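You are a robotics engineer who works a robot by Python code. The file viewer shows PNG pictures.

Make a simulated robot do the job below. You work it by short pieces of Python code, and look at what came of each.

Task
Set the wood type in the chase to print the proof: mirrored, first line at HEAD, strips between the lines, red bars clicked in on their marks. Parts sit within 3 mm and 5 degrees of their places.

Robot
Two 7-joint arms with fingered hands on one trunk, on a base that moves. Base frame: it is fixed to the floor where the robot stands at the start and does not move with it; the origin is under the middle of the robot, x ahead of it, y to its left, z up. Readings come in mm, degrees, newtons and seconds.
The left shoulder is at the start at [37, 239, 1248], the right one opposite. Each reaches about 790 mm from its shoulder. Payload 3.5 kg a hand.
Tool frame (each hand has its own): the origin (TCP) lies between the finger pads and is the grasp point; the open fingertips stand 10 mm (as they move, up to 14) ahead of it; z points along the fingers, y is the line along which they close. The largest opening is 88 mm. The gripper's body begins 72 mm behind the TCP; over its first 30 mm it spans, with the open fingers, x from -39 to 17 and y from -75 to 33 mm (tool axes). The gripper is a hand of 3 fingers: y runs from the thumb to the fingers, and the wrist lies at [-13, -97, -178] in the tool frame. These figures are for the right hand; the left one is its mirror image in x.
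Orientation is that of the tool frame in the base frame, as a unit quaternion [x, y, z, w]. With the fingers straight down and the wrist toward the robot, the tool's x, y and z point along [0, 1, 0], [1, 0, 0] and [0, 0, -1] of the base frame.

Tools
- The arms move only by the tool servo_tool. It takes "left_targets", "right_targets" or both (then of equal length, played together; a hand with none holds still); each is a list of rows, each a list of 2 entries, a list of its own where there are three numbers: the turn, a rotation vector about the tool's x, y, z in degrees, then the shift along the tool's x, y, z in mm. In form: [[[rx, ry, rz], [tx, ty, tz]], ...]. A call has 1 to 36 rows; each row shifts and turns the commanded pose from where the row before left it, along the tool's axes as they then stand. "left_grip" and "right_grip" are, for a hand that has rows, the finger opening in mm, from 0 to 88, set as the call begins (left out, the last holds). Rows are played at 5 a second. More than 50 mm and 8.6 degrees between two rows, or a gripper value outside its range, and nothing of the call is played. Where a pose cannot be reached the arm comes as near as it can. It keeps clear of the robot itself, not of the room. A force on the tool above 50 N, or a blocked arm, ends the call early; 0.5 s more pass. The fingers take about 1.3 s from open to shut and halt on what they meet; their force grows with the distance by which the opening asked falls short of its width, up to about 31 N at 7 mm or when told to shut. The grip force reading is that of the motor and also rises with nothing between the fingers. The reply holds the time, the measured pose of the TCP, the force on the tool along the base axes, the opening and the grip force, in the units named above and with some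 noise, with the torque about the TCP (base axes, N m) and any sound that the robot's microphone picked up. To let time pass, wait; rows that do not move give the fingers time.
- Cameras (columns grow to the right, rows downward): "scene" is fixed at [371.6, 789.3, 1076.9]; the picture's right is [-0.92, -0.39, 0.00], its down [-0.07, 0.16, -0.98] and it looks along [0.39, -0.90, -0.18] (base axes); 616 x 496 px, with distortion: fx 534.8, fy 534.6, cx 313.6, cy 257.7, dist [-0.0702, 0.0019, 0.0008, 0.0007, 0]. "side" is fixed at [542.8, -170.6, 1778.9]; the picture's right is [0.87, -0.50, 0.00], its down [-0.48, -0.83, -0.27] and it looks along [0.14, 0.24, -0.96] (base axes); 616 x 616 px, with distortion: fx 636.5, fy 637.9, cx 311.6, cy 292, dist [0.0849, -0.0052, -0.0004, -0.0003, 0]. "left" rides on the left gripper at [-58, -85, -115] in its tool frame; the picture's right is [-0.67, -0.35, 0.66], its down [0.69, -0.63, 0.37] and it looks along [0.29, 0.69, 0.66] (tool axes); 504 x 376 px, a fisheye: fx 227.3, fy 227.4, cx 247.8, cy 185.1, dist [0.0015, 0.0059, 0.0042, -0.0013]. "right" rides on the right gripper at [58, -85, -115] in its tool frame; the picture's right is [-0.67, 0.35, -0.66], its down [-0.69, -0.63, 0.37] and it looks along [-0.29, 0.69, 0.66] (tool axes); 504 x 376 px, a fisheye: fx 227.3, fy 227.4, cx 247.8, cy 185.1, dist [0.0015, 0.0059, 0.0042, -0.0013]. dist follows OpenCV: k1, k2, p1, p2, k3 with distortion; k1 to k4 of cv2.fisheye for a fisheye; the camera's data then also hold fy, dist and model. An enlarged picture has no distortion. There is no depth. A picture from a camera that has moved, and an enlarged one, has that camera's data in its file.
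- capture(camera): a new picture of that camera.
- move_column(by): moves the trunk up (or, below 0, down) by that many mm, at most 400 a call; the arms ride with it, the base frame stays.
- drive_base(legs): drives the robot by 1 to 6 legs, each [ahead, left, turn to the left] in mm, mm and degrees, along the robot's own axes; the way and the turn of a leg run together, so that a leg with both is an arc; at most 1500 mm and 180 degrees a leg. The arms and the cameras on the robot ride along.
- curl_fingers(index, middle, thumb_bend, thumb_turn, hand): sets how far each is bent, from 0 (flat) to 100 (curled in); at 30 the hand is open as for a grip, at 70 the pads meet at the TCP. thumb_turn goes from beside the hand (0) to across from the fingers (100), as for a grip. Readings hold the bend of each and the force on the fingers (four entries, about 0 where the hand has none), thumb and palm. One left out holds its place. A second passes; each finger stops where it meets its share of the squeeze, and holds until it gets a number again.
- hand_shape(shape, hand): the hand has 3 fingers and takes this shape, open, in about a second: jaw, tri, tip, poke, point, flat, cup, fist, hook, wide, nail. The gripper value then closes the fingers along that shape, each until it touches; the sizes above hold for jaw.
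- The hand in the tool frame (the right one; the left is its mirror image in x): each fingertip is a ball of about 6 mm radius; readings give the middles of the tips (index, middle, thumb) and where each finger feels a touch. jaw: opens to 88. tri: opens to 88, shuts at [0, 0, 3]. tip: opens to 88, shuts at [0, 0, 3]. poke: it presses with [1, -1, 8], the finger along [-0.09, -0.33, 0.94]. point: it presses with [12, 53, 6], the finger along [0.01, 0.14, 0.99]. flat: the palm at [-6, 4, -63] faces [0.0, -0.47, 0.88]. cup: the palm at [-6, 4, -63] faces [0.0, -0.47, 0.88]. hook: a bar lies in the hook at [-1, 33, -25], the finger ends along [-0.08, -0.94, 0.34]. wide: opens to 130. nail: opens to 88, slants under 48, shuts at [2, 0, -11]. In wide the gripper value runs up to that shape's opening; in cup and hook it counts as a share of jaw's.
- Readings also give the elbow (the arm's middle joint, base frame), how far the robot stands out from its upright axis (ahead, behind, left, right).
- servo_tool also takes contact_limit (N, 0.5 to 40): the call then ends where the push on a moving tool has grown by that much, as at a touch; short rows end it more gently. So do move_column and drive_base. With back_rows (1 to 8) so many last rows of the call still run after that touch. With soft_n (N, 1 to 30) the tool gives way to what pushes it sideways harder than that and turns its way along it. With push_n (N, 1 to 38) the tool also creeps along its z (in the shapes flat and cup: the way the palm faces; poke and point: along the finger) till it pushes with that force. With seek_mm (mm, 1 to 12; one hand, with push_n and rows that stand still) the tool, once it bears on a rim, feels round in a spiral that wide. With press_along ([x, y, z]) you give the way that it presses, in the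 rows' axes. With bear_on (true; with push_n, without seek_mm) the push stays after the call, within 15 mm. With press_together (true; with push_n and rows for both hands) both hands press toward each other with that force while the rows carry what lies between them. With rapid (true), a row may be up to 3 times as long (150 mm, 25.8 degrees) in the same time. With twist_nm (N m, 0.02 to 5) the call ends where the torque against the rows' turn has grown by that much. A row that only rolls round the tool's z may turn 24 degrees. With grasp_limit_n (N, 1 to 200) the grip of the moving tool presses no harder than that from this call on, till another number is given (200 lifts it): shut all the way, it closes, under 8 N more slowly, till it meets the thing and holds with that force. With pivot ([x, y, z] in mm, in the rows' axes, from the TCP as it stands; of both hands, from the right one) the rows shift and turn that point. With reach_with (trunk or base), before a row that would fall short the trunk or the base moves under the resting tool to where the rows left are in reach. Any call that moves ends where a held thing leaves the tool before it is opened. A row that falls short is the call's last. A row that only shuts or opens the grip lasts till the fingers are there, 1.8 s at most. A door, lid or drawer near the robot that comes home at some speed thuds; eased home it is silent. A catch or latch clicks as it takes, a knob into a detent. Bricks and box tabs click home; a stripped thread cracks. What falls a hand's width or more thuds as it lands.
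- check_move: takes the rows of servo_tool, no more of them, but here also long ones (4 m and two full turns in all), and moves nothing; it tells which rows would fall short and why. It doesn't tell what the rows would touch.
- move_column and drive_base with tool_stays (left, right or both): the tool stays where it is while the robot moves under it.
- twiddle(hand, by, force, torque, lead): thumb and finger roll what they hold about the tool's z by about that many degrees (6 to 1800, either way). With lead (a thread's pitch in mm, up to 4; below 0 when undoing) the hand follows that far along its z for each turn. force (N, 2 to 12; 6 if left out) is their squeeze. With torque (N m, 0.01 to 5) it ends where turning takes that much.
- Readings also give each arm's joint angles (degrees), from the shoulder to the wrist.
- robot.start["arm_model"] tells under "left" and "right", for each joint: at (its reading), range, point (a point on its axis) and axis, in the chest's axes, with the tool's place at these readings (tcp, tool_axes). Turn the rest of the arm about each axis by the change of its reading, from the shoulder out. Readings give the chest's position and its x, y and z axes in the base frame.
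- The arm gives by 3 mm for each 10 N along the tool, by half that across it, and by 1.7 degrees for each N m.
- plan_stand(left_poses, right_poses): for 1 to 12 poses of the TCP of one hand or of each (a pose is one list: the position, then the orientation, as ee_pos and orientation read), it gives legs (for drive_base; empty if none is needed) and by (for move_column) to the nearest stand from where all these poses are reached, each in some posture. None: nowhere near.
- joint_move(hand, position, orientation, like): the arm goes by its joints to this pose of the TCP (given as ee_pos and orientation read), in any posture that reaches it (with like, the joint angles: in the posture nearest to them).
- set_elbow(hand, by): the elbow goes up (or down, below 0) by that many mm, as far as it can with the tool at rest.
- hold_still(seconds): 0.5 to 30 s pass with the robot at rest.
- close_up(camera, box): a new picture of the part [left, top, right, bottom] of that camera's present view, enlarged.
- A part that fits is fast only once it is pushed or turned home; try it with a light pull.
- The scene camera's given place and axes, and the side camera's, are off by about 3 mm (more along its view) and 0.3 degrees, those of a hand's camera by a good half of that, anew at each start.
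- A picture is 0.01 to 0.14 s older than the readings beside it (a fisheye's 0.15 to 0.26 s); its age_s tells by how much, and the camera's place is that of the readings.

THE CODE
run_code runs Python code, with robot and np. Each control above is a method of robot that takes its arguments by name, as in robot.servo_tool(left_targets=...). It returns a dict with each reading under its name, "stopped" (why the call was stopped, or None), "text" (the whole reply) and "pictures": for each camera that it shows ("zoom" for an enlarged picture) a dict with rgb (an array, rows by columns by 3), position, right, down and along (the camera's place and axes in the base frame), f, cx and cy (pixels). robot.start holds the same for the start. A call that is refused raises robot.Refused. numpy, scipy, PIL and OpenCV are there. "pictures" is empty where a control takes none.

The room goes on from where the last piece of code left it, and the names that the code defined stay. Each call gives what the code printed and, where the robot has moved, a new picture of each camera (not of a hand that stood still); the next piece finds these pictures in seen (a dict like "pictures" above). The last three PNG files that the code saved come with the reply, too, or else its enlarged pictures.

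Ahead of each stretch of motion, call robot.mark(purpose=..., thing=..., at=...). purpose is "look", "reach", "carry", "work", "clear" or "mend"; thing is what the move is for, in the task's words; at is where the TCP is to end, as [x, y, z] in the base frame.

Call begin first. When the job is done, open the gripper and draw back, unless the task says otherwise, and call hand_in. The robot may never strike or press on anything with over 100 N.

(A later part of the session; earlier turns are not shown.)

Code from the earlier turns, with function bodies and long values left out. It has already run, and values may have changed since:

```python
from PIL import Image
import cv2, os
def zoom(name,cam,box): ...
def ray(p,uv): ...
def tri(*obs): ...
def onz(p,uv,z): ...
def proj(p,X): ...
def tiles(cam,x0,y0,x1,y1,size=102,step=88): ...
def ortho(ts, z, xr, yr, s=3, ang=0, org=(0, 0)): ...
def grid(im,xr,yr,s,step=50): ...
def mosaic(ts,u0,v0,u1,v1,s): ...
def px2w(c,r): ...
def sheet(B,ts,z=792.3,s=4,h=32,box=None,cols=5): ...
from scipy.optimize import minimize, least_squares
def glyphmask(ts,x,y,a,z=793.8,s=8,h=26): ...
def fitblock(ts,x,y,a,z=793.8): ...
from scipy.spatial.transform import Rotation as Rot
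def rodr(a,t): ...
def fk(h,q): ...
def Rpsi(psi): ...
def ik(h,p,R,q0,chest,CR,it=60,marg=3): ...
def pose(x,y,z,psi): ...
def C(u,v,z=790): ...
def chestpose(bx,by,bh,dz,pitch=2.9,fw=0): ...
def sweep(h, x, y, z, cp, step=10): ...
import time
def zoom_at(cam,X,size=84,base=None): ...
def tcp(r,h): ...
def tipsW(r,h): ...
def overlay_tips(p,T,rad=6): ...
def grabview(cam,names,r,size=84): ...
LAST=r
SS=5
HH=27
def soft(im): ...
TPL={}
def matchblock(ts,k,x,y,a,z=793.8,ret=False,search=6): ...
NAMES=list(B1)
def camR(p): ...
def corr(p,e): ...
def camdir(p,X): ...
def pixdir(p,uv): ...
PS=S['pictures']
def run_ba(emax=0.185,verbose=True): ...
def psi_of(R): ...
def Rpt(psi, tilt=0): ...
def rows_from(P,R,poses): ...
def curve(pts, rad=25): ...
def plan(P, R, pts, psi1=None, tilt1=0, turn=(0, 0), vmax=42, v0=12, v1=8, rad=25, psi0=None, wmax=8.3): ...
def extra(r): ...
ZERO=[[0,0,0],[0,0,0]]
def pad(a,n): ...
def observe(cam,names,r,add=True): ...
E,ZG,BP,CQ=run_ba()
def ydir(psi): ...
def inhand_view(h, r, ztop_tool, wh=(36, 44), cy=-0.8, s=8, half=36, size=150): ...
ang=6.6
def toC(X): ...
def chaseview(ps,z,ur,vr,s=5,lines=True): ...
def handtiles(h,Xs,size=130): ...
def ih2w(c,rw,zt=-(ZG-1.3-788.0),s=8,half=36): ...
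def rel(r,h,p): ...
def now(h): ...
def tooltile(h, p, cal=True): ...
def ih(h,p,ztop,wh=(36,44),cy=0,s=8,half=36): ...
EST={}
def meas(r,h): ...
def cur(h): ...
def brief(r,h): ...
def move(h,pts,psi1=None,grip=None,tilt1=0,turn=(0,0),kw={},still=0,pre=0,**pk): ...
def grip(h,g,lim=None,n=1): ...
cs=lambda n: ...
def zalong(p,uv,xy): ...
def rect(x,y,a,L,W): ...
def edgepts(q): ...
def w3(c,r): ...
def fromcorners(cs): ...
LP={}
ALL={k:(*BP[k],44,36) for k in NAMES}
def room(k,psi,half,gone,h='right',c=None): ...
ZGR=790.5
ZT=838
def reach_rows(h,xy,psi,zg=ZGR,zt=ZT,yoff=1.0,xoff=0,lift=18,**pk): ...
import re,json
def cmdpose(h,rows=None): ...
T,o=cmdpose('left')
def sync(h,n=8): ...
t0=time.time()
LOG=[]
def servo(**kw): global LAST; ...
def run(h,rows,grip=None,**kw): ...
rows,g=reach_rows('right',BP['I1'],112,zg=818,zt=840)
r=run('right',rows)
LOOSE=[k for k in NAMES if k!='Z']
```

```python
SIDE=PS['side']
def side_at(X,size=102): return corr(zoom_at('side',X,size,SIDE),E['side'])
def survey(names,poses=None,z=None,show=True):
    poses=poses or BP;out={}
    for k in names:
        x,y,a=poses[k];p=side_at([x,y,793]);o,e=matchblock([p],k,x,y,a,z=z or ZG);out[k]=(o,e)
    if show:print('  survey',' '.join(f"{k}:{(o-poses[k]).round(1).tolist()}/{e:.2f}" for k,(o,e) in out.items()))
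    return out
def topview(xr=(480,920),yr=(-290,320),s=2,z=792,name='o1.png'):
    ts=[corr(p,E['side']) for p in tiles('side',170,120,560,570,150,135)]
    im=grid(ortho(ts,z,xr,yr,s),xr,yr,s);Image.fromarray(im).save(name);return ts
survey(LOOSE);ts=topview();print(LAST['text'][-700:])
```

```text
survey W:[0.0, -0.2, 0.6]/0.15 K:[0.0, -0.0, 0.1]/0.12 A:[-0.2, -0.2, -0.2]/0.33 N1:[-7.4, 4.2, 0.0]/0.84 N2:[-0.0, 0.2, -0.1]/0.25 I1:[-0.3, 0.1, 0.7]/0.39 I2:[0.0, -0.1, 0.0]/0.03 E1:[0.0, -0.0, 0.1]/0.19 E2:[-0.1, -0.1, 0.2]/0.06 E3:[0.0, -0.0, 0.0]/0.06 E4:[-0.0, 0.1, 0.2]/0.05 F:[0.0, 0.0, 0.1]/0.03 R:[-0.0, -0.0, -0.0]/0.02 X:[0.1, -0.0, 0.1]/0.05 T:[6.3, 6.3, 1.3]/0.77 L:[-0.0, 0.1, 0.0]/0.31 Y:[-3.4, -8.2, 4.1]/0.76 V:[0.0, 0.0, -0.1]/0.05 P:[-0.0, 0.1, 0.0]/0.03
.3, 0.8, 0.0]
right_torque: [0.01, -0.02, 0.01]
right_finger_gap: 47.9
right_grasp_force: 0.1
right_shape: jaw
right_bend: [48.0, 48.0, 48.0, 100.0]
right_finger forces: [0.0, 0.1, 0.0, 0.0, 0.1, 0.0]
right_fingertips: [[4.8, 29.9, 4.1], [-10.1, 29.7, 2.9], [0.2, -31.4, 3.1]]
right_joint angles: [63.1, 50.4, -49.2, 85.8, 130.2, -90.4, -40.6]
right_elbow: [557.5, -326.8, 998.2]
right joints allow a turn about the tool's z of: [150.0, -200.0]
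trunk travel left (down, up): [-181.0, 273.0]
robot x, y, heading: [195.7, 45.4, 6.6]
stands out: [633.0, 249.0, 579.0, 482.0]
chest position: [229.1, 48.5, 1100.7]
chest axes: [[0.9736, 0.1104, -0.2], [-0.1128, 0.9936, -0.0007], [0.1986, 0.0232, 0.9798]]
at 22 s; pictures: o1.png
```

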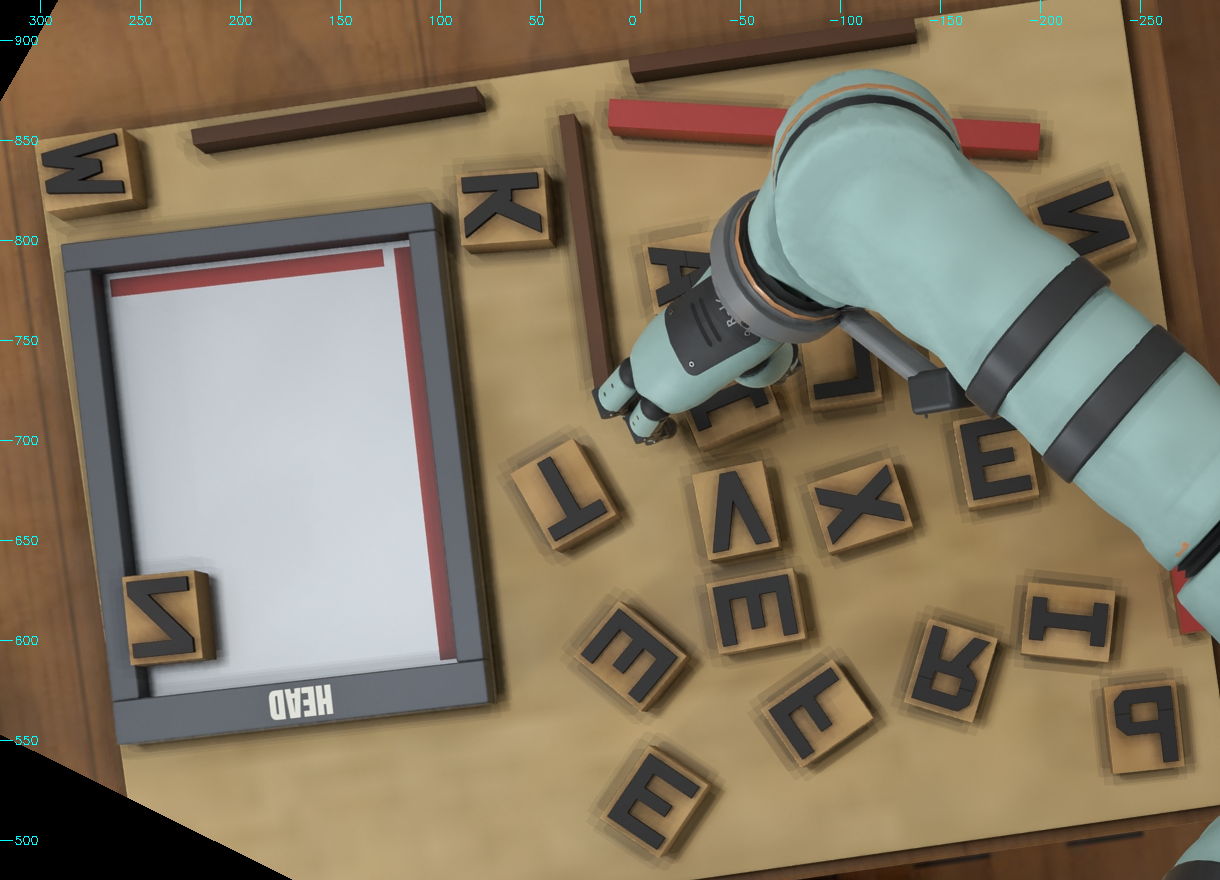

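```python
BP['T']=np.array([673,38,212.]);o=survey(['T'])['T'][0];BP['T']=o;ALL['T']=(*o,44,36);LOOSE_MOVED=['T']
def matchblock(ts,k,x,y,a,z=793.8,search=6,maskf=None,relief=2.6):
    im=ortho(ts,z,(-HH-6,HH+6),(-HH-6,HH+6),SS,a,(x,y));s=soft(im).astype(np.float32)
    d=np.array([x,y,z])-ts[0]['position'];par=d[:2]/abs(d[2])*relief
    t=np.radians(a);pu,pv=par@[np.cos(t),np.sin(t)],par@[-np.sin(t),np.cos(t)]
    T=np.pad(TPL[k],6*SS);n=T.shape[0];c0=(HH+6)*SS
    Tw=np.zeros_like(T)
    for f in np.linspace(-.5,.5,7):
        Tw=np.maximum(Tw,cv2.warpAffine(T,np.float32([[1,0,-f*pv*SS],[0,1,-f*pu*SS]]),(n,n)))
    idx=cv2.dilate((Tw>0.5).astype(np.uint8),np.ones((15,15)))>0
    if maskf:
        rr,cc=np.mgrid[:n,:n];u=(c0-rr)/SS;v=(c0-cc)/SS
        idx&=maskf(x+u*np.cos(t)-v*np.sin(t),y+u*np.sin(t)+v*np.cos(t))
    def warp(I,p):
        A=cv2.getRotationMatrix2D((c0,c0),-p[2],1);A[:,2]+=A[:,:2]@[p[1]*SS,p[0]*SS]
        return cv2.warpAffine(I,A,(n,n),flags=cv2.INTER_CUBIC)
    best=None;sb=cv2.GaussianBlur(s,(0,0),4);Tb=cv2.GaussianBlur(Tw,(0,0),4);ys,xs=np.nonzero(idx)
    for du in range(-search,search+1,2):
        for dv in range(-search,search+1,2):
            e=np.mean((sb[np.clip(ys-du*SS,0,n-1),np.clip(xs-dv*SS,0,n-1)]-Tb[idx])**2)
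            if best is None or e<best[0]:best=(e,[du,dv,0])
    p=np.array(best[1],float)
    for sg in(4,1.5):
        sb=cv2.GaussianBlur(s,(0,0),sg);Tb=cv2.GaussianBlur(Tw,(0,0),sg)
        f=lambda p:(warp(sb,p)-Tb)[idx]
        for it in range(6):
            e=f(p);J=np.stack([(f(p+dp)-f(p-dp))/(2*dp.sum()) for dp in np.diag([.2,.2,.4])],1)
            w=1/(1+(e/0.3)**2)
            st=-np.linalg.solve(J.T@(J*w[:,None])+1e-3*np.eye(3),J.T@(e*w));p+=np.clip(st,-2,2)
    err=float(np.sqrt(np.mean(f(p)**2)))
    return np.array([x+p[0]*np.cos(t)-p[1]*np.sin(t),y+p[0]*np.sin(t)+p[1]*np.cos(t),a+p[2]]),err
ZTOP=792.0
def inhand(h,k,a0,ztop,half=22,name='o1.png'):
    # returns tool y, tool x, turn of the held block
    P,R=cur(h);p=zoom_at(h,P,150);q=tooltile(h,p);sx=1 if h=='right' else -1
    mf=lambda Y,X:(sx*X>-9)&(Y<half-5.5)&((Y+half)>(10-sx*X)*0.9)
    o,e=matchblock([q],k,-1,0,a0,z=ztop+1.3,search=4,maskf=mf)
    s=8;hf=36;im=ortho([q],ztop,(-hf,hf),(-hf,hf),s).copy()
    pts=np.array([[(hf-b)*s,(hf-a)*s] for a,b in rect(o[0],o[1],o[2],44,36)])
    cv2.polylines(im,[(pts*16).astype(np.int32)],True,(0,255,255),1,cv2.LINE_AA,4)
    if name:Image.fromarray(im).save(name)
    print('  inhand',k,o-[0,0,a0],round(e,2));return o-[0,0,a0],e,im
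r=move('right',[np.r_[g[:2],ZGR]],112,grip=52,vmax=20,v1=5)
r=grip('right',36,10)
H,e,_=inhand('right','I1',180,ZTOP-EST['right']['Pm'][2])
```

```text
survey T:[0.5, 0.6, -2.7]/0.07
t=23.3 right [721.1  -41.85 790.5 ] C [ 115.64 -308.19] psi 112.0 inn [-0.48 -0.98  1.14] F [0.5, 0.5, 1.2] gap 51.3 gf 0.0 elbz 987.6  
t=24.6 right [721.1  -41.85 790.5 ] C [ 115.64 -308.19] psi 112.0 inn [-0.49 -0.89  1.4 ] F [-1.0, 0.2, 0.4] gap 39.0 gf 10.4 elbz 987.6  
   fingers [5.4, 3.8, 0.1, 0.0, 9.4, 0.0]
  inhand I1 [-0.26 -0.33 -1.25] 0.15
at 25 s; pictures: scene, right, side, o1.png
```

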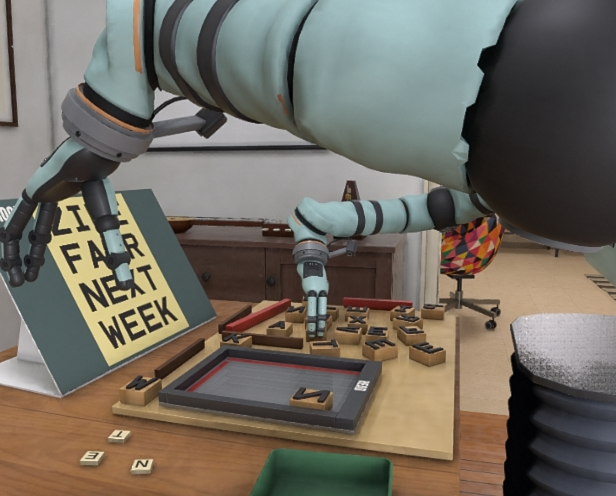

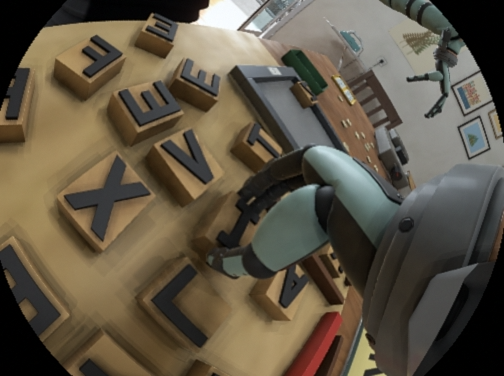

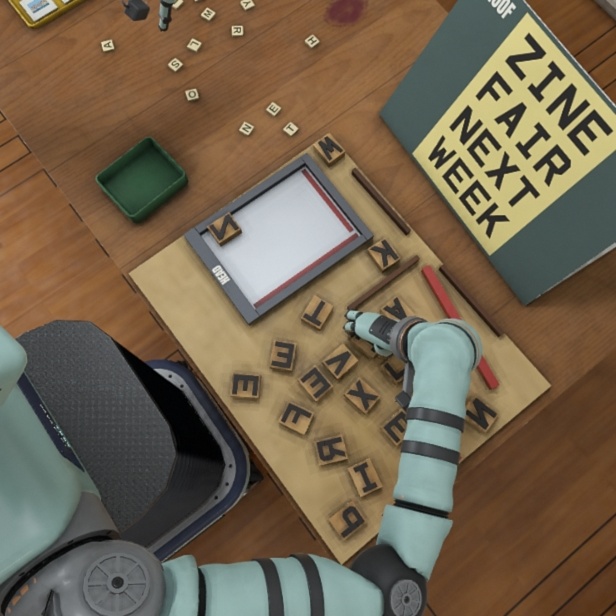

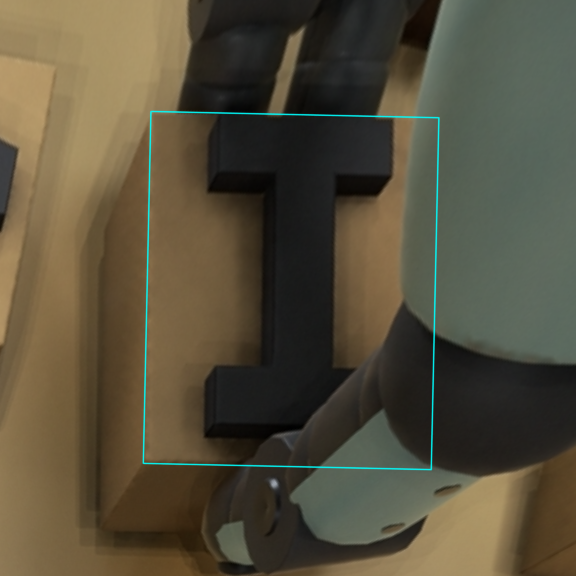

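```python
SET={}
def measure_set(names,show=True):
    out={}
    for k in names:
        u,v,da=SET[k];X=C(u,v,799);p=side_at(X)
        o,e=matchblock([p],k,X[0],X[1],ang+180+da,z=ZG+6)
        out[k]=(np.r_[toC(o),o[2]-ang-180],e)
        if e<0.2:SET[k]=out[k][0]
    if show:print('  in chase',' '.join(f"{k}:{o.round(1).tolist()}/{e:.2f}" for k,(o,e) in out.items()))
    return out
SET['Z']=np.array([39,-18,0.]);measure_set(['Z'])
def place_rows(h,H,u,v,zp,base=0,gap=(0,-3.5),zt=ZT+2,over=0.0):
    psi=ang+base-H[2];y=ydir(psi);x=np.array([-y[1],y[0],0]);off=-H[0]*y-H[1]*x
    P,R=cur(h);a=C(u+gap[0],v+gap[1],zt)+off;b=C(u+gap[0],v+gap[1],zp+2)+off;c=C(u,v,zp)+off
    poses=plan(P,R,[[P[0],P[1],zt],a,b],psi,turn=(20,zt-zp-18),v1=5,rad=18)
    Q=poses[-1][1];poses+=[((b+c)/2+[0,0,-0.2],Q),(c,Q)]
    return rows_from(P,R,poses),c
robot.mark(purpose='carry',thing='type block I',at=C(41,-54,797).round().tolist())
rows,c=place_rows('right',H,41,SET['Z'][1]-36,ZGR+7)
print(len(rows),robot.check_move(right_targets=rows)['text'])
r=run('right',rows+[ZERO]*2);print(r['right_mean force'])
Image.fromarray(np.hstack([ih('right',zoom_at('right',c,150),0.5,cy=-0.3)[:500],zoom_at('scene',c,104)['rgb']])).save('o1.png')
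```

```text
in chase Z:[38.5, -18.7, -0.7]/0.10
18 every row is in reach
right fingertips at the last pose, as now bent (base frame): [[643.0, 210.0, 795.0], [645.0, 197.0, 795.0], [592.0, 198.0, 796.0]]
t=28.6 right [618.03 201.73 797.5 ] C [ 41.25 -54.37] psi 7.8 inn [0.27 0.27 0.93] F [-0.3, 0.0, 0.2] gap 38.6 gf 9.9 elbz 960.0  
[0.11, -0.66, -0.19]
at 29 s; pictures: scene, right, side, o1.png
```

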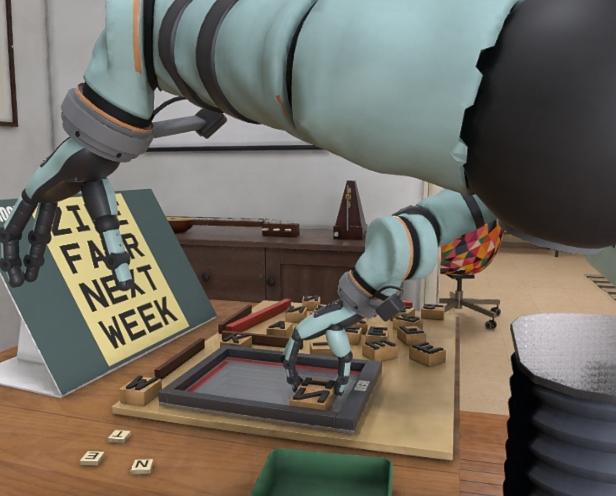

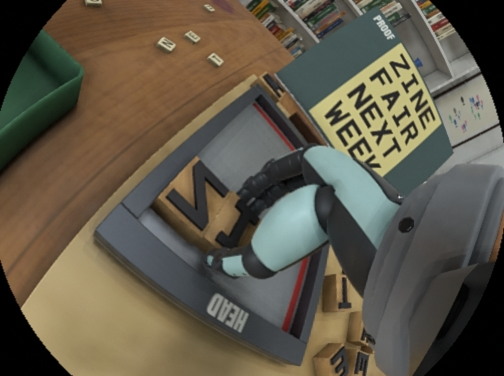

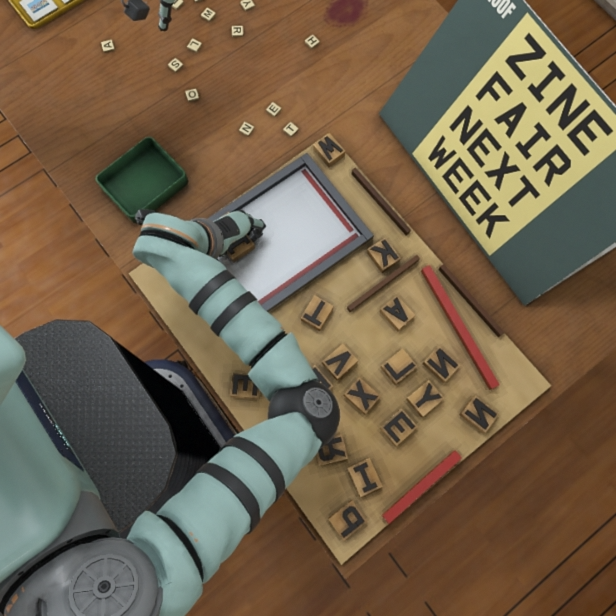

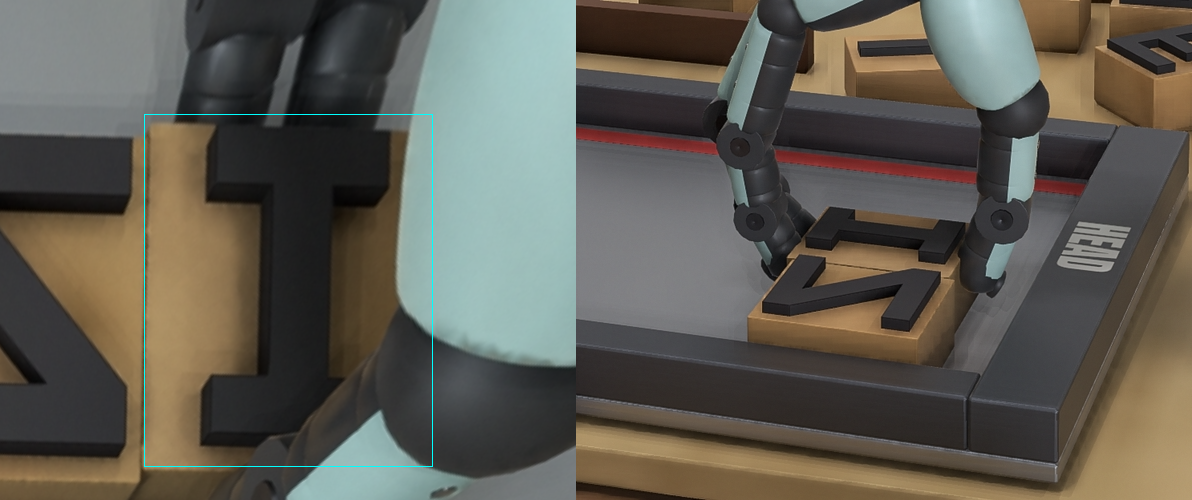

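```python
LET=lambda k:k[0]
ZH=816
def release(h,k,g=51):
    robot.mark(purpose='clear',thing=k,at=cur(h)[0].round().tolist());return grip(h,g)
def hover_look(h,k,a0,name=None):
    P,R=cur(h);zt=ZTOP-EST[h]['Pm'][2];p=zoom_at(h,np.r_[P[:2],ZTOP],130);q=tooltile(h,p);sx=1 if h=='right' else -1
    mf=lambda Y,X:(Y+22)>(6-sx*X)*0.9
    o,e=matchblock([q],k,-1,0,a0,z=zt+1.3,search=6,maskf=mf)
    s=6;hf=48;im=ortho([q],zt,(-hf,hf),(-hf,hf),s).copy()
    pts=np.array([[(hf-b)*s,(hf-a)*s] for a,b in rect(o[0],o[1],o[2],44,36)])
    cv2.polylines(im,[(pts*16).astype(np.int32)],True,(0,255,255),1,cv2.LINE_AA,4)
    print('  hover',k,o-[0,0,a0],round(e,2));return o-[0,0,a0],e,im
def pick(h,k,psi,op=None,zg=None,half=22,ybias=0.0,xb=0.0):
    zg=zg or ZGR
    o,e=survey([k])[k]
    if e<0.2:
        d=o-BP[k];BP[k]=o;psi+=d[2]
    a0=round((BP[k][2]-psi)/90)*90
    robot.mark(purpose='reach',thing='type block '+LET(k),at=[*BP[k][:2].round().tolist(),round(zg)])
    rows,g=reach_rows(h,BP[k],psi,zg=ZH,zt=840,yoff=0.7+ybias,xoff=xb)
    t=robot.check_move(**{h+'_targets':rows})['text']
    assert t.startswith('every row'),t
    r=run(h,rows+[ZERO],grip=op);assert not r['stopped']
    Hh,e,im=hover_look(h,k,a0);Image.fromarray(im).save('o1.png')
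    assert e<0.24 and abs(Hh[0])<5 and abs(Hh[1])<5 and abs(Hh[2])<6,'look first'
    return finish_pick(h,k,psi,a0,Hh,im,zg,half,ybias,xb)
def finish_pick(h,k,psi,a0,Hh,im,zg,half=22,ybias=0,xb=0):
    P,R=cur(h);y=ydir(psi);x=np.array([-y[1],y[0],0])
    g=np.r_[P[:2],zg]+0.7*((Hh[0]+0.7+ybias)*y+(Hh[1]-xb)*x)
    r=move(h,[g+[0,0,14],g],psi+0.5*Hh[2],vmax=20,v1=5,rad=5);assert not r['stopped']
    r=grip(h,2*half-8,10)
    H,e,im2=inhand(h,k,a0,ZTOP-EST[h]['Pm'][2],half,name=None);Image.fromarray(np.hstack([im,im2])).save('o1.png')
    assert r[h+'_grasp_force']>6 and e<0.25
    return H
def put(h,k,H,u,v,zp=None,base=0,gap=(0,-3.5)):
    zp=zp or ZGR+7
    robot.mark(purpose='carry',thing='type block '+LET(k),at=C(u,v,zp).round().tolist())
    rows,c=place_rows(h,H,u,v,zp,base,gap)
    t=robot.check_move(**{h+'_targets':rows})['text'];assert t.startswith('every row'),t
    r=run(h,rows+[ZERO]*2);print('  mean F',r[h+'_mean force']);SET[k]=np.array([u,v,0.])
    Image.fromarray(np.hstack([ih(h,zoom_at(h,c,170),0.5,cy=-0.3,s=5,half=50),zoom_at('scene',c,104)['rgb']])).save('o2.png')
    assert not r['stopped'] and np.linalg.norm(r[h+'_mean force'])<8,'force'
    return r
SET['I1']=np.array([40,-54.7,0])
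release('right','type block I')
H=pick('right','N1',105.7)
measure_set(['Z','I1'])
```

```text
t=29.8 right [618.03 201.73 797.5 ] C [ 41.25 -54.37] psi 7.8 inn [0.11 0.45 1.06] F [-0.6, -0.6, 0.5] gap 50.1 gf 0.1 elbz 960.0  
   fingers [0.0, 0.0, 0.0, 0.1, 0.0, 0.0]
  survey N1:[0.0, -0.0, -0.0]/0.11
t=33.7 right [ 800.66 -128.81  816.  ] C [ 184.68 -403.71] psi 105.7 inn [ 1.09  1.34 -1.4 ] F [-0.9, -0.9, 0.9] gap 50.2 gf 0.0 elbz 1015.4  
  hover N1 [-3.9   1.51  0.26] 0.13
t=34.6 right [ 800.25 -131.25  790.5 ] C [ 183.99 -406.09] psi 105.8 inn [ 0.97  0.76 -0.23] F [0.2, 0.1, -0.1] gap 50.2 gf 0.1 elbz 1003.5  
t=35.9 right [ 800.25 -131.25  790.5 ] C [ 183.99 -406.09] psi 105.8 inn [1.02 0.95 0.18] F [1.2, 0.2, 0.3] gap 37.8 gf 9.8 elbz 1003.5  
   fingers [6.0, 3.9, 0.0, 0.0, 9.8, 0.0]
  inhand N1 [-0.49 -0.22  0.6 ] 0.18
  in chase Z:[38.4, -18.2, 0.0]/0.09 I1:[39.9, -54.3, -0.2]/0.05
at 36 s; pictures: scene, right, side, o1.png
```

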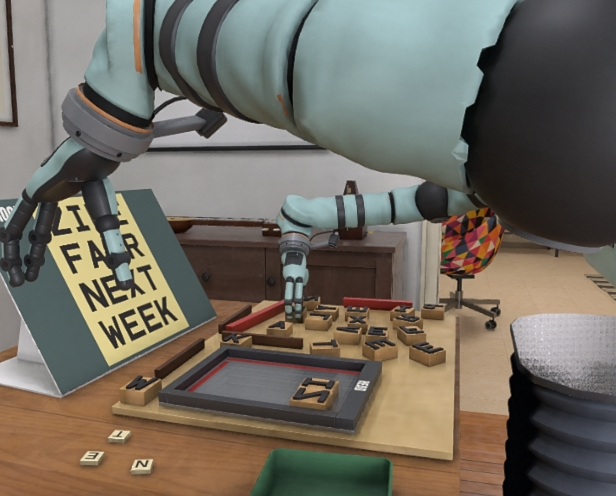

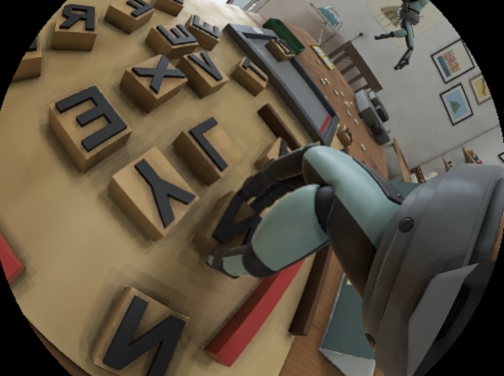

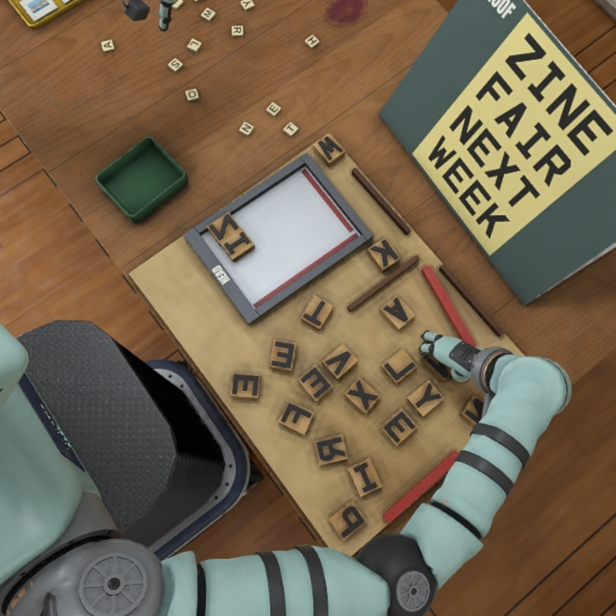

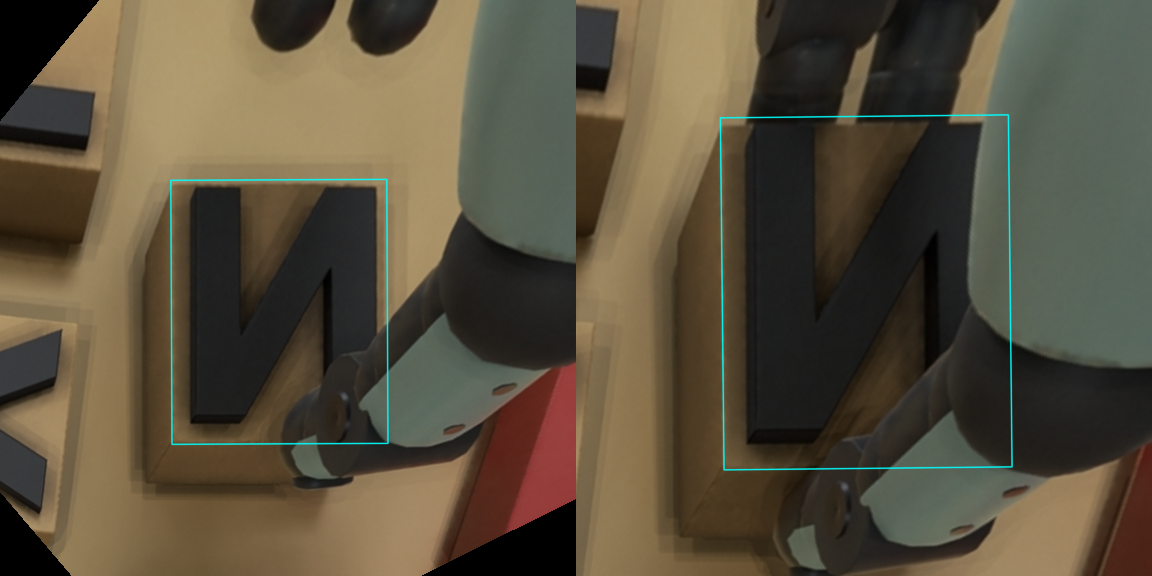

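```python
def soft(im):
    im=im.astype(float);rb=im[...,0]-im[...,2];n=im.shape[0];c=slice(n//2-100,n//2+100)
    w=(rb/(im[...,0]+5)>0.33)[c,c];ref=np.percentile(rb[c,c][w],30) if w.sum()>200 else 70
    return np.clip((0.65*ref-rb)/(0.52*ref),0,1)*np.clip((130-im.mean(2))/20,0,1)
H,e,_=inhand('right','N1',-180,ZTOP-EST['right']['Pm'][2],name=None)
put('right','N1',H,40.5,SET['I1'][1]-36.0)
release('right','type block N')
H=pick('right','E4',BP['E4'][2]-180)
measure_set(['Z','I1','N1'])
```

```text
inhand N1 [ 0.04 -0.65 -0.32] 0.16
t=40.1 right [621.28 166.61 797.5 ] C [ 40.45 -89.63] psi 6.9 inn [-1.11  0.85  0.78] F [0.4, -1.8, 0.8] gap 37.8 gf 8.7 elbz 978.9  
  mean F [-0.24, -2.3, 0.78]
t=41.7 right [621.28 166.61 797.5 ] C [ 40.45 -89.63] psi 6.9 inn [-0.89  0.61  0.38] F [1.6, -0.1, 0.7] gap 50.5 gf 0.0 elbz 976.3  
   fingers [0.0, 0.0, 0.0, 0.0, 1.1, 0.0]
  survey E4:[0.0, 0.2, 0.2]/0.12
Traceback (most recent call last):
  File "code39", line 9, in <module>
    H=pick('right','E4',BP['E4'][2]-180)
  File "code38", line 23, in pick
    assert t.startswith('every row'),t
           ~~~~~~~~~~~~^^^^^^^^^^^^^
AssertionError: right hand would fall short: row 4, 5, 6, 7, 8, 9 (row 4: joint 7 at its end (1 is at the shoulder); short by 28.0 mm and 5.0 degrees; the last pose is in reach with the trunk moved by -50.0 mm; with reach_with the robot looks for a place from which the rows are in reach)
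right fingertips at the last pose, as now bent (base frame): [[549.0, -20.0, 813.0], [541.0, -33.0, 813.0], [494.0, 10.0, 813.0]]
at 42 s; pictures: scene, right, side, o2.png
```

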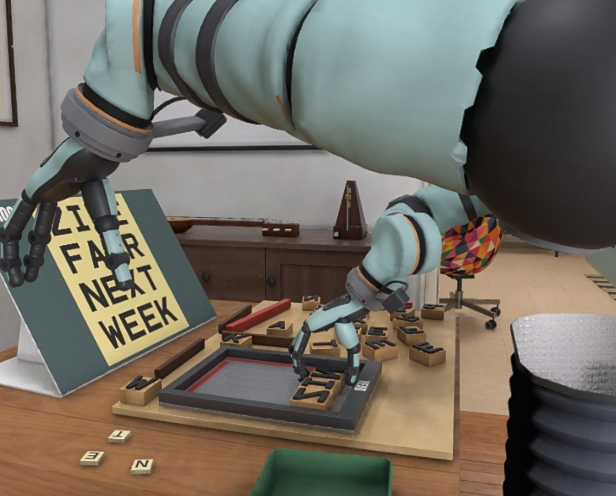

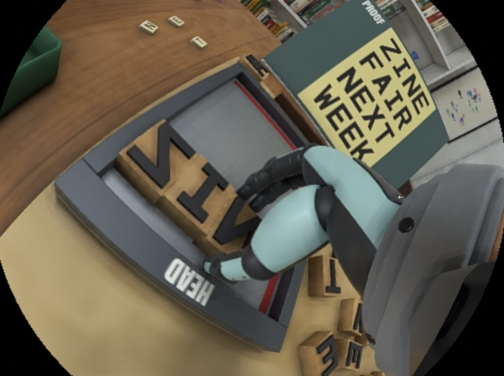

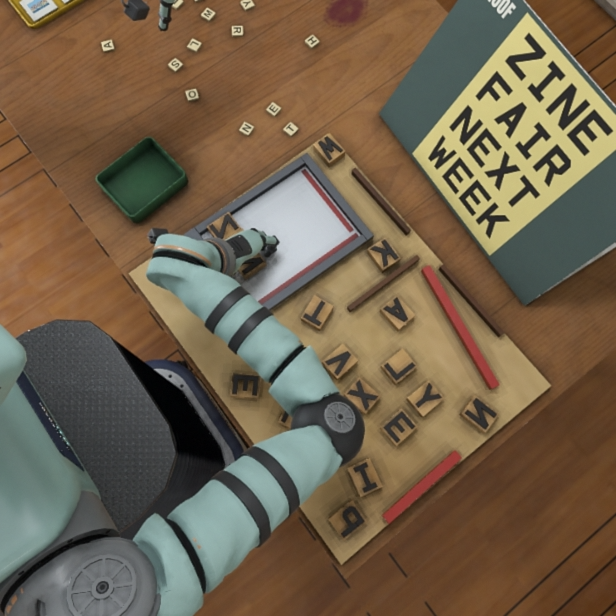

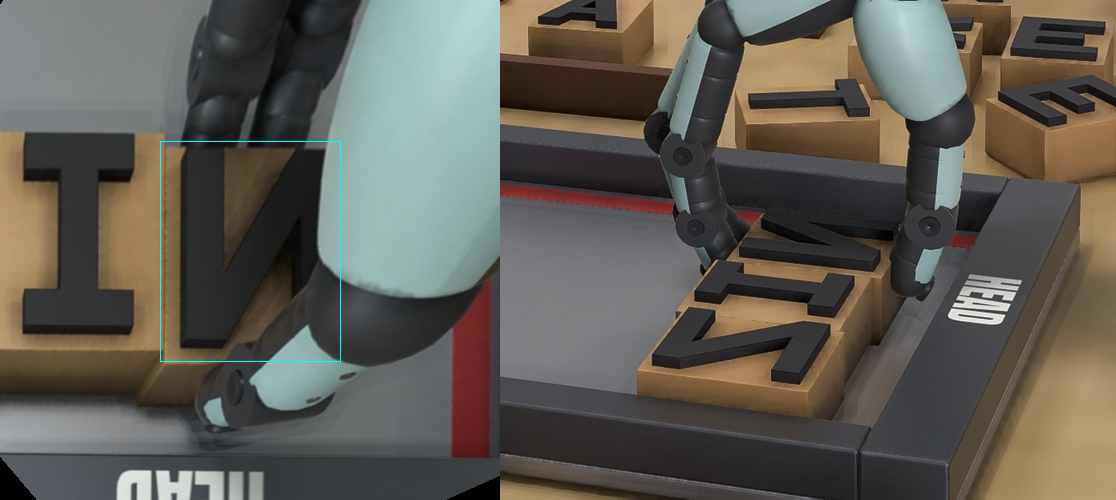

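```python
sync('left',6)
PARK={'right':([745,-215,880],75),'left':([720,480,960],6.5)}
def park_rows(h):
    P,R=cur(h);p,psi=PARK[h]
    return rows_from(P,R,plan(P,R,[[P[0],P[1],max(850,P[2])],p],psi,turn=(18,0)))
def fly_rows(h,xy,psi,zh=ZH,yoff=0.7,via=None):
    P,R=cur(h);g=np.r_[xy[:2],zh]+yoff*ydir(psi)
    return rows_from(P,R,plan(P,R,(via or [])+[[g[0],g[1],zh+40],g],psi,turn=(0,22))),g
rr=park_rows('right');rl,g=fly_rows('left',BP['E4'],BP['E4'][2]-180)
rl=[ZERO]*2+rl+[ZERO];n=max(len(rr),len(rl));rr=pad(rr,n);rl=pad(rl,n)
print(n,robot.check_move(right_targets=rr,left_targets=rl)['text'])
def chain(h,stops):
    P,R=cur(h);rows=[]
    for p,psi in stops:
        p=np.array(p,float);Q=Rpsi(psi);rows+=rows_from(P,R,[(p,Q)]);P,R=p,Q
    return robot.check_move(**{h+'_targets':rows})['text'].split('\n')[0]
print(chain('left',[([520,-6,840],-34),([520,-6,790],-34),(C(40,-126,840),7),(C(40,-126,797),7),([863,154,840],8.6),([863,154,786],8.6),(C(85,-73,840),6.6),(C(85,-73,790),6.6),([563,-88,840],-56),([563,-88,790],-56),(C(92,-18,840),6.6),(C(92,-18,797),6.6)]))
```

```text
sync left [-2.27 -1.33  1.44] [ 0.09 -0.13 -0.01] rms 0.23
19 every row is in reach
left fingertips at the last pose, as now bent (base frame): [[559.0, -38.0, 813.0], [567.0, -27.0, 812.0], [479.0, 21.0, 814.0]]
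right fingertips at the last pose, as now bent (base frame): [[749.0, -183.0, 877.0], [763.0, -186.0, 877.0], [738.0, -244.0, 877.0]]
left hand would fall short: row 1, 2, 3, 4, 5, 6, 7, 8, 9, 10, 11, 12 (row 1: the arm would meet the other arm; short by 213.0 mm and 16.0 degrees; another posture of the arm reaches the last pose; with reach_with the robot looks for a place from which the rows are in reach)
at 42 s; pictures: scene, side
```

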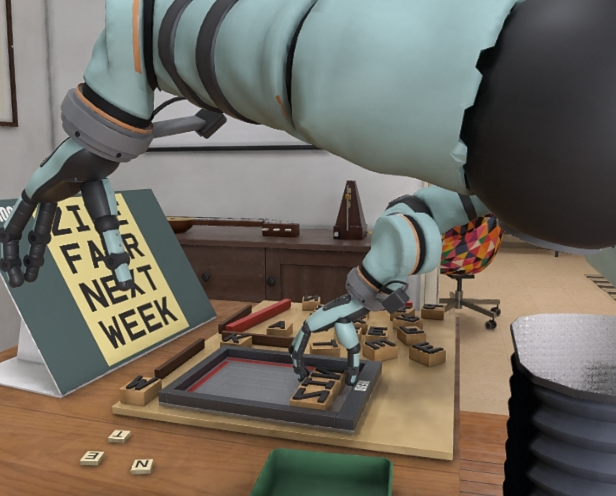

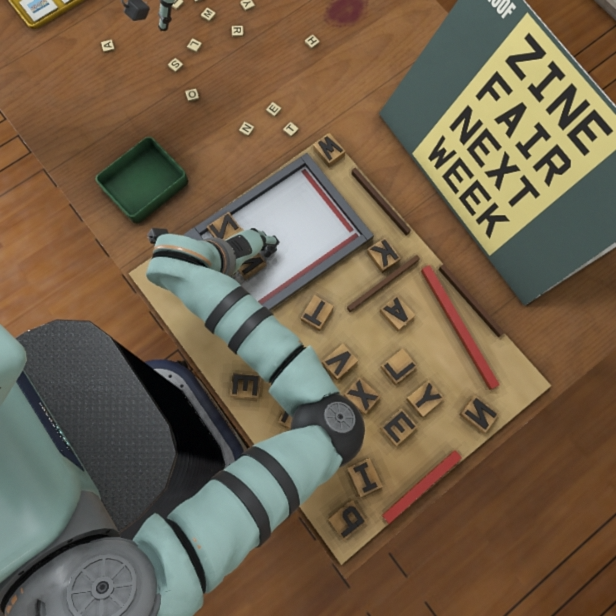

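```python
robot.mark(purpose='reach',thing='type block E',at=[520,-6,790])
r=servo(right_targets=rr,left_targets=rl,left_grip=52);brief(r,'right');brief(r,'left');print(r['left_elbow'],r['left_joint angles'],r['left_fingertips'])
Hh,e,im=hover_look('left','E4',180);Image.fromarray(im).save('o1.png')
print(chain('left',[([520,-6,790],-34),(C(40,-126,840),7),(C(40,-126,797),7),([863,154,840],8.6),([863,154,786],8.6),(C(85,-73,840),6.6),(C(85,-73,790),6.6),([563,-88,840],-56),([563,-88,790],-56),(C(92,-18,840),6.6),(C(92,-18,797),6.6)]))
measure_set(['Z','I1','N1'])
```

```text
t=46.6 right [ 745. -215.  880.] C [ 119.49 -482.93] psi 75.0 inn [ 1.67 -0.91  0.51] F [0.5, 0.1, -1.0] gap 52.3 gf 0.0 elbz 1079.9  
t=46.6 left [520.09  -6.95 816.  ] C [ -80.02 -250.41] psi -33.9 inn [ 1.97 -0.31 -1.46] F [0.3, 0.1, -0.3] gap 53.8 gf 0.0 elbz 945.1  
[509.7, 333.5, 945.1] [67.7, 19.3, -75.5, 126.5, 61.1, -112.0, 106.0] [[-4.9, 31.7, 3.7], [9.5, 31.6, 2.7], [0.5, -33.5, 3.3]]
  hover E4 [0.23 0.7  0.28] 0.12
every row is in reach
  in chase Z:[38.5, -18.2, 0.1]/0.12 I1:[40.1, -54.3, -0.2]/0.06 N1:[37.6, -90.4, -0.0]/0.13
at 47 s; pictures: scene, right, left, side, o1.png
```

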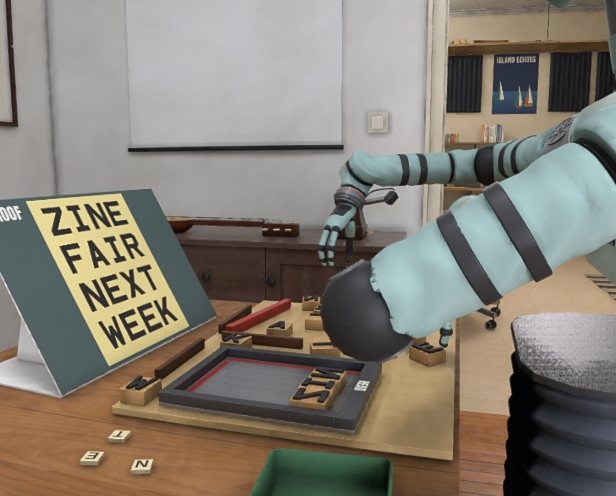

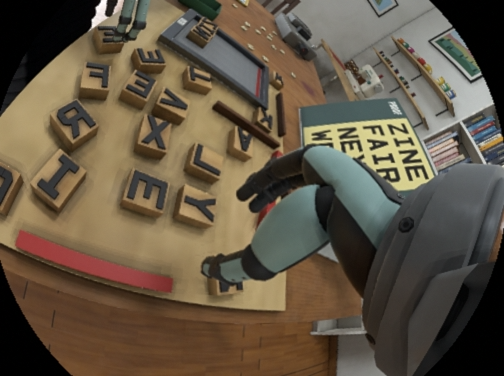

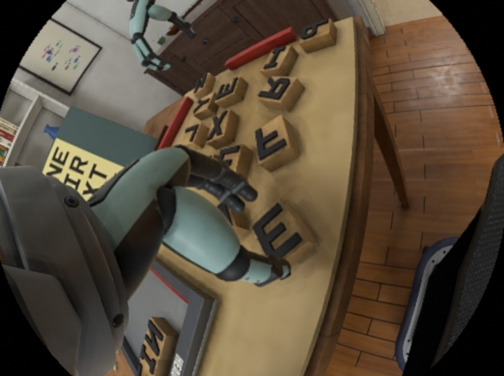

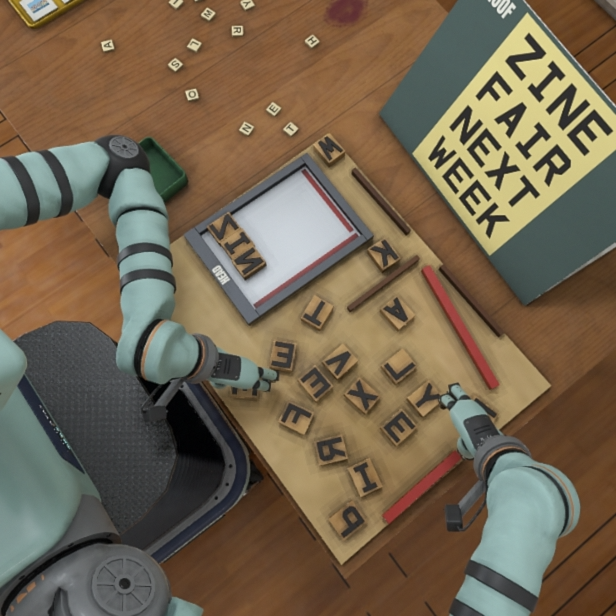

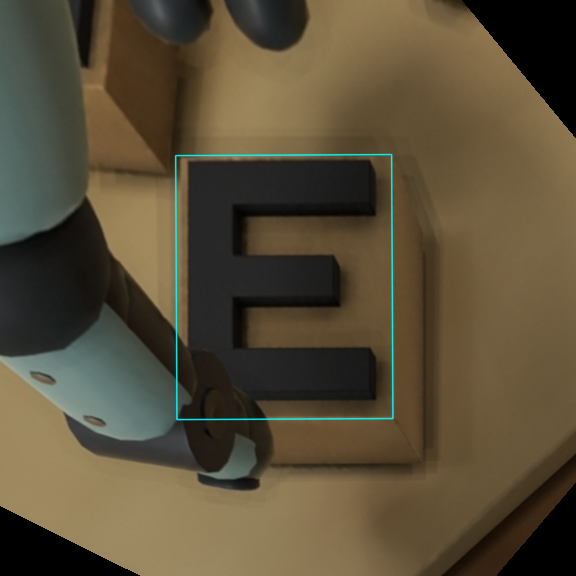

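```python
H=finish_pick('left','E4',BP['E4'][2]-180,180,Hh,im,ZGR+0.5)
print(EST['left']['Pm'])
put('left','E4',H,41,SET['N1'][1]-36.2,zp=ZGR+7.5,gap=(0,-4.5))
```

```text
t=47.5 left [520.9   -6.91 791.  ] C [ -79.21 -250.46] psi -33.8 inn [ 0.48  1.09 -0.98] F [-0.2, 0.0, 0.0] gap 53.8 gf 0.0 elbz 926.3  
t=48.8 left [520.9   -6.91 791.  ] C [ -79.21 -250.46] psi -33.8 inn [ 0.51  1.17 -0.95] F [0.9, -0.1, 0.3] gap 38.8 gf 10.1 elbz 926.3  
   fingers [5.5, 3.0, 0.0, 0.0, 8.5, 0.0]
  inhand E4 [-1.13  0.18  0.72] 0.1
[521.42  -5.73 790.05]
t=51.5 left [627.23 129.85 798.  ] C [  42.13 -126.83] psi 5.9 inn [ 0.88  1.24 -1.49] F [-0.6, -0.5, 1.0] gap 37.9 gf 8.8 elbz 944.2  
  mean F [0.43, -0.49, -0.36]
at 52 s; pictures: scene, left, side, o1.png, o2.png
```

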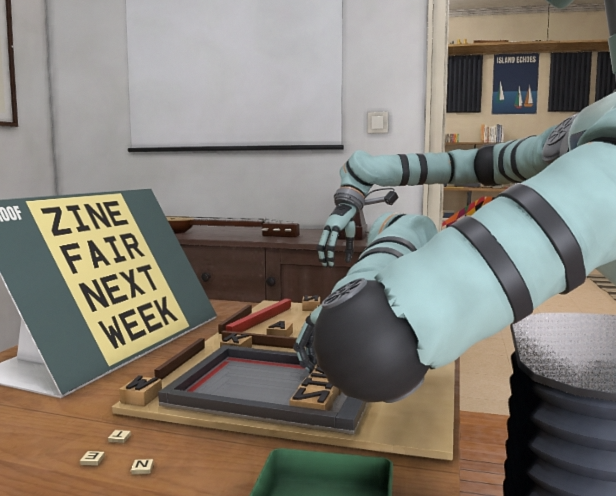

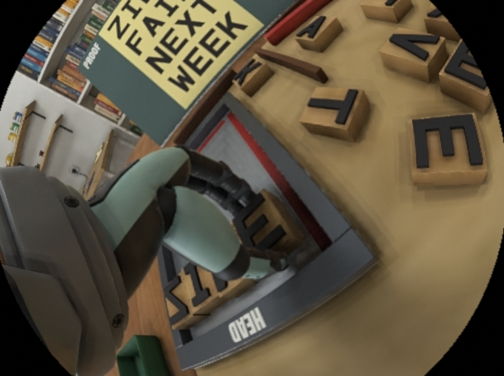

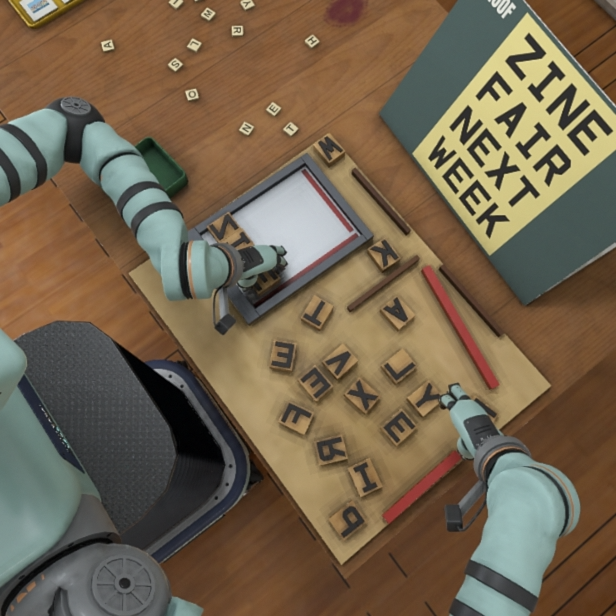

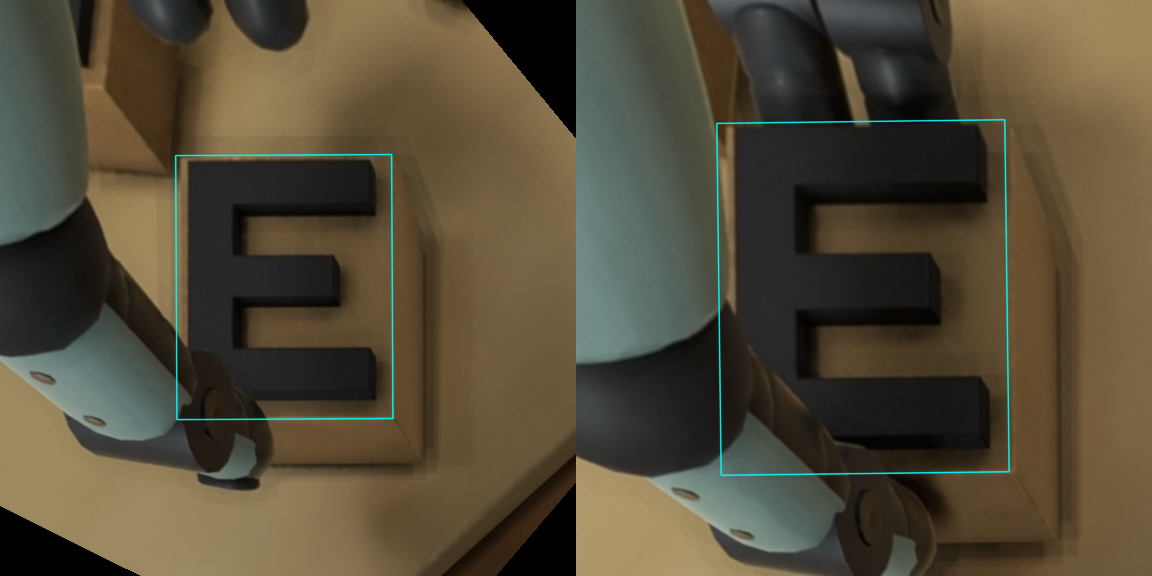

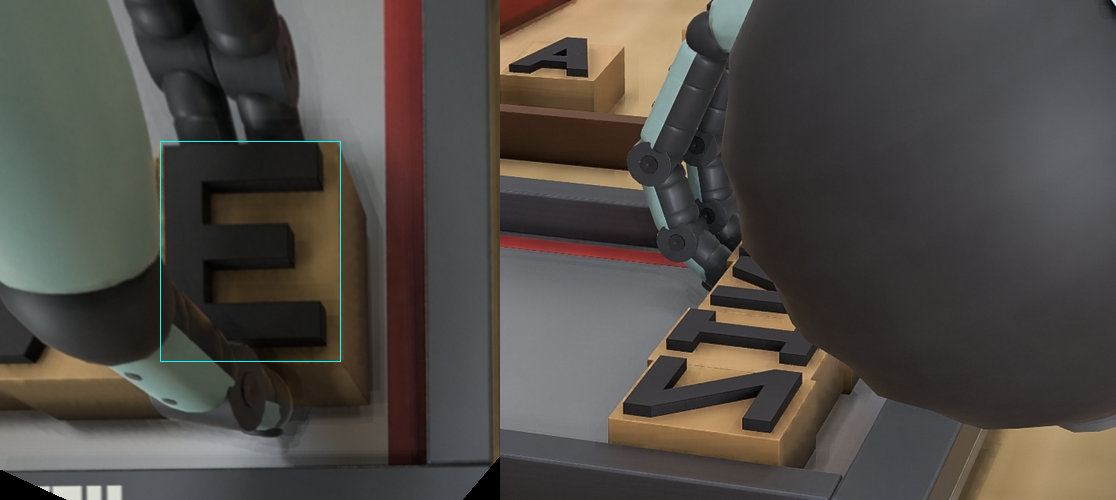

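```python
print([onz(PS['side'],uv,762) for uv in((381,117),(527,305))])
def longview(k,ztop,L=144,W=7.7,s=5):
    x,y,a=LP[k];ps=[side_at([x+d*np.cos(np.radians(a)),y+d*np.sin(np.radians(a)),ztop]) for d in(-L/3,0,L/3)]
    im=ortho(ps,ztop,(-20,20),(-L/2-15,L/2+15),s,a+90,(x,y)).copy()
    cv2.rectangle(im,(int(15*s),int((20-W/2)*s)),(int((15+L)*s),int((20+W/2)*s)),(0,255,255),1);return im
ZS=789.5
Image.fromarray(np.vstack([longview(k,ZS) for k in('S1','S2','S3')])).save('o2.png')
release('left','type block E')
robot.mark(purpose='reach',thing='strip',at=[863,154,787])
psi=LP['S1'][2]+90
rows,g=reach_rows('left',LP['S1'],psi,zg=ZH,zt=840,yoff=0.5)
t=robot.check_move(left_targets=rows)['text'];assert t.startswith('every'),t
r=run('left',rows+[ZERO])
def longhand(h,ztop,L=144,W=7.7,s=5,cy=-0.5,hy=35):
    P,R=cur(h);sx=1 if h=='right' else -1;base=robot.capture(camera=h)['pictures'][h]
    qs=[tooltile(h,zoom_at(h,P+R@np.array([d*sx,0,-ztop]),130,base)) for d in(-50,0,45,L/2)]
    im=ortho(qs,ztop,(-hy,hy),(-L/2-15,L/2+15),s).copy()
    cv2.rectangle(im,(int(15*s),int((hy-cy-W/2)*s)),(int((15+L)*s),int((hy-cy+W/2)*s)),(0,255,255),1);return im
Image.fromarray(longhand('left',ZS-EST['left']['Pm'][2])).save('o1.png')
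measure_set(['Z','I1','N1','E4'])
```

```text
[array([955.77, 299.08, 762.  ]), array([ 981.25, -115.04,  762.  ])]
t=52.7 left [627.23 129.85 798.  ] C [  42.13 -126.83] psi 5.9 inn [ 0.92  1.28 -1.46] F [0.6, -0.1, -0.1] gap 50.9 gf 0.1 elbz 943.4  
   fingers [0.0, 0.0, 0.1, 0.0, 0.0, 0.0]
t=55.1 left [863.86 154.03 816.  ] C [ 279.97 -130.02] psi 8.6 inn [ 2.83  0.01 -2.01] F [-0.2, 0.1, 0.1] gap 50.9 gf 0.0 elbz 1003.7  
  in chase Z:[38.5, -18.2, -0.0]/0.12 I1:[40.1, -54.2, -0.1]/0.07 N1:[37.6, -90.3, -0.1]/0.14 E4:[40.0, -126.4, 0.5]/0.13
at 55 s; pictures: scene, left, side, o2.png, o1.png
```

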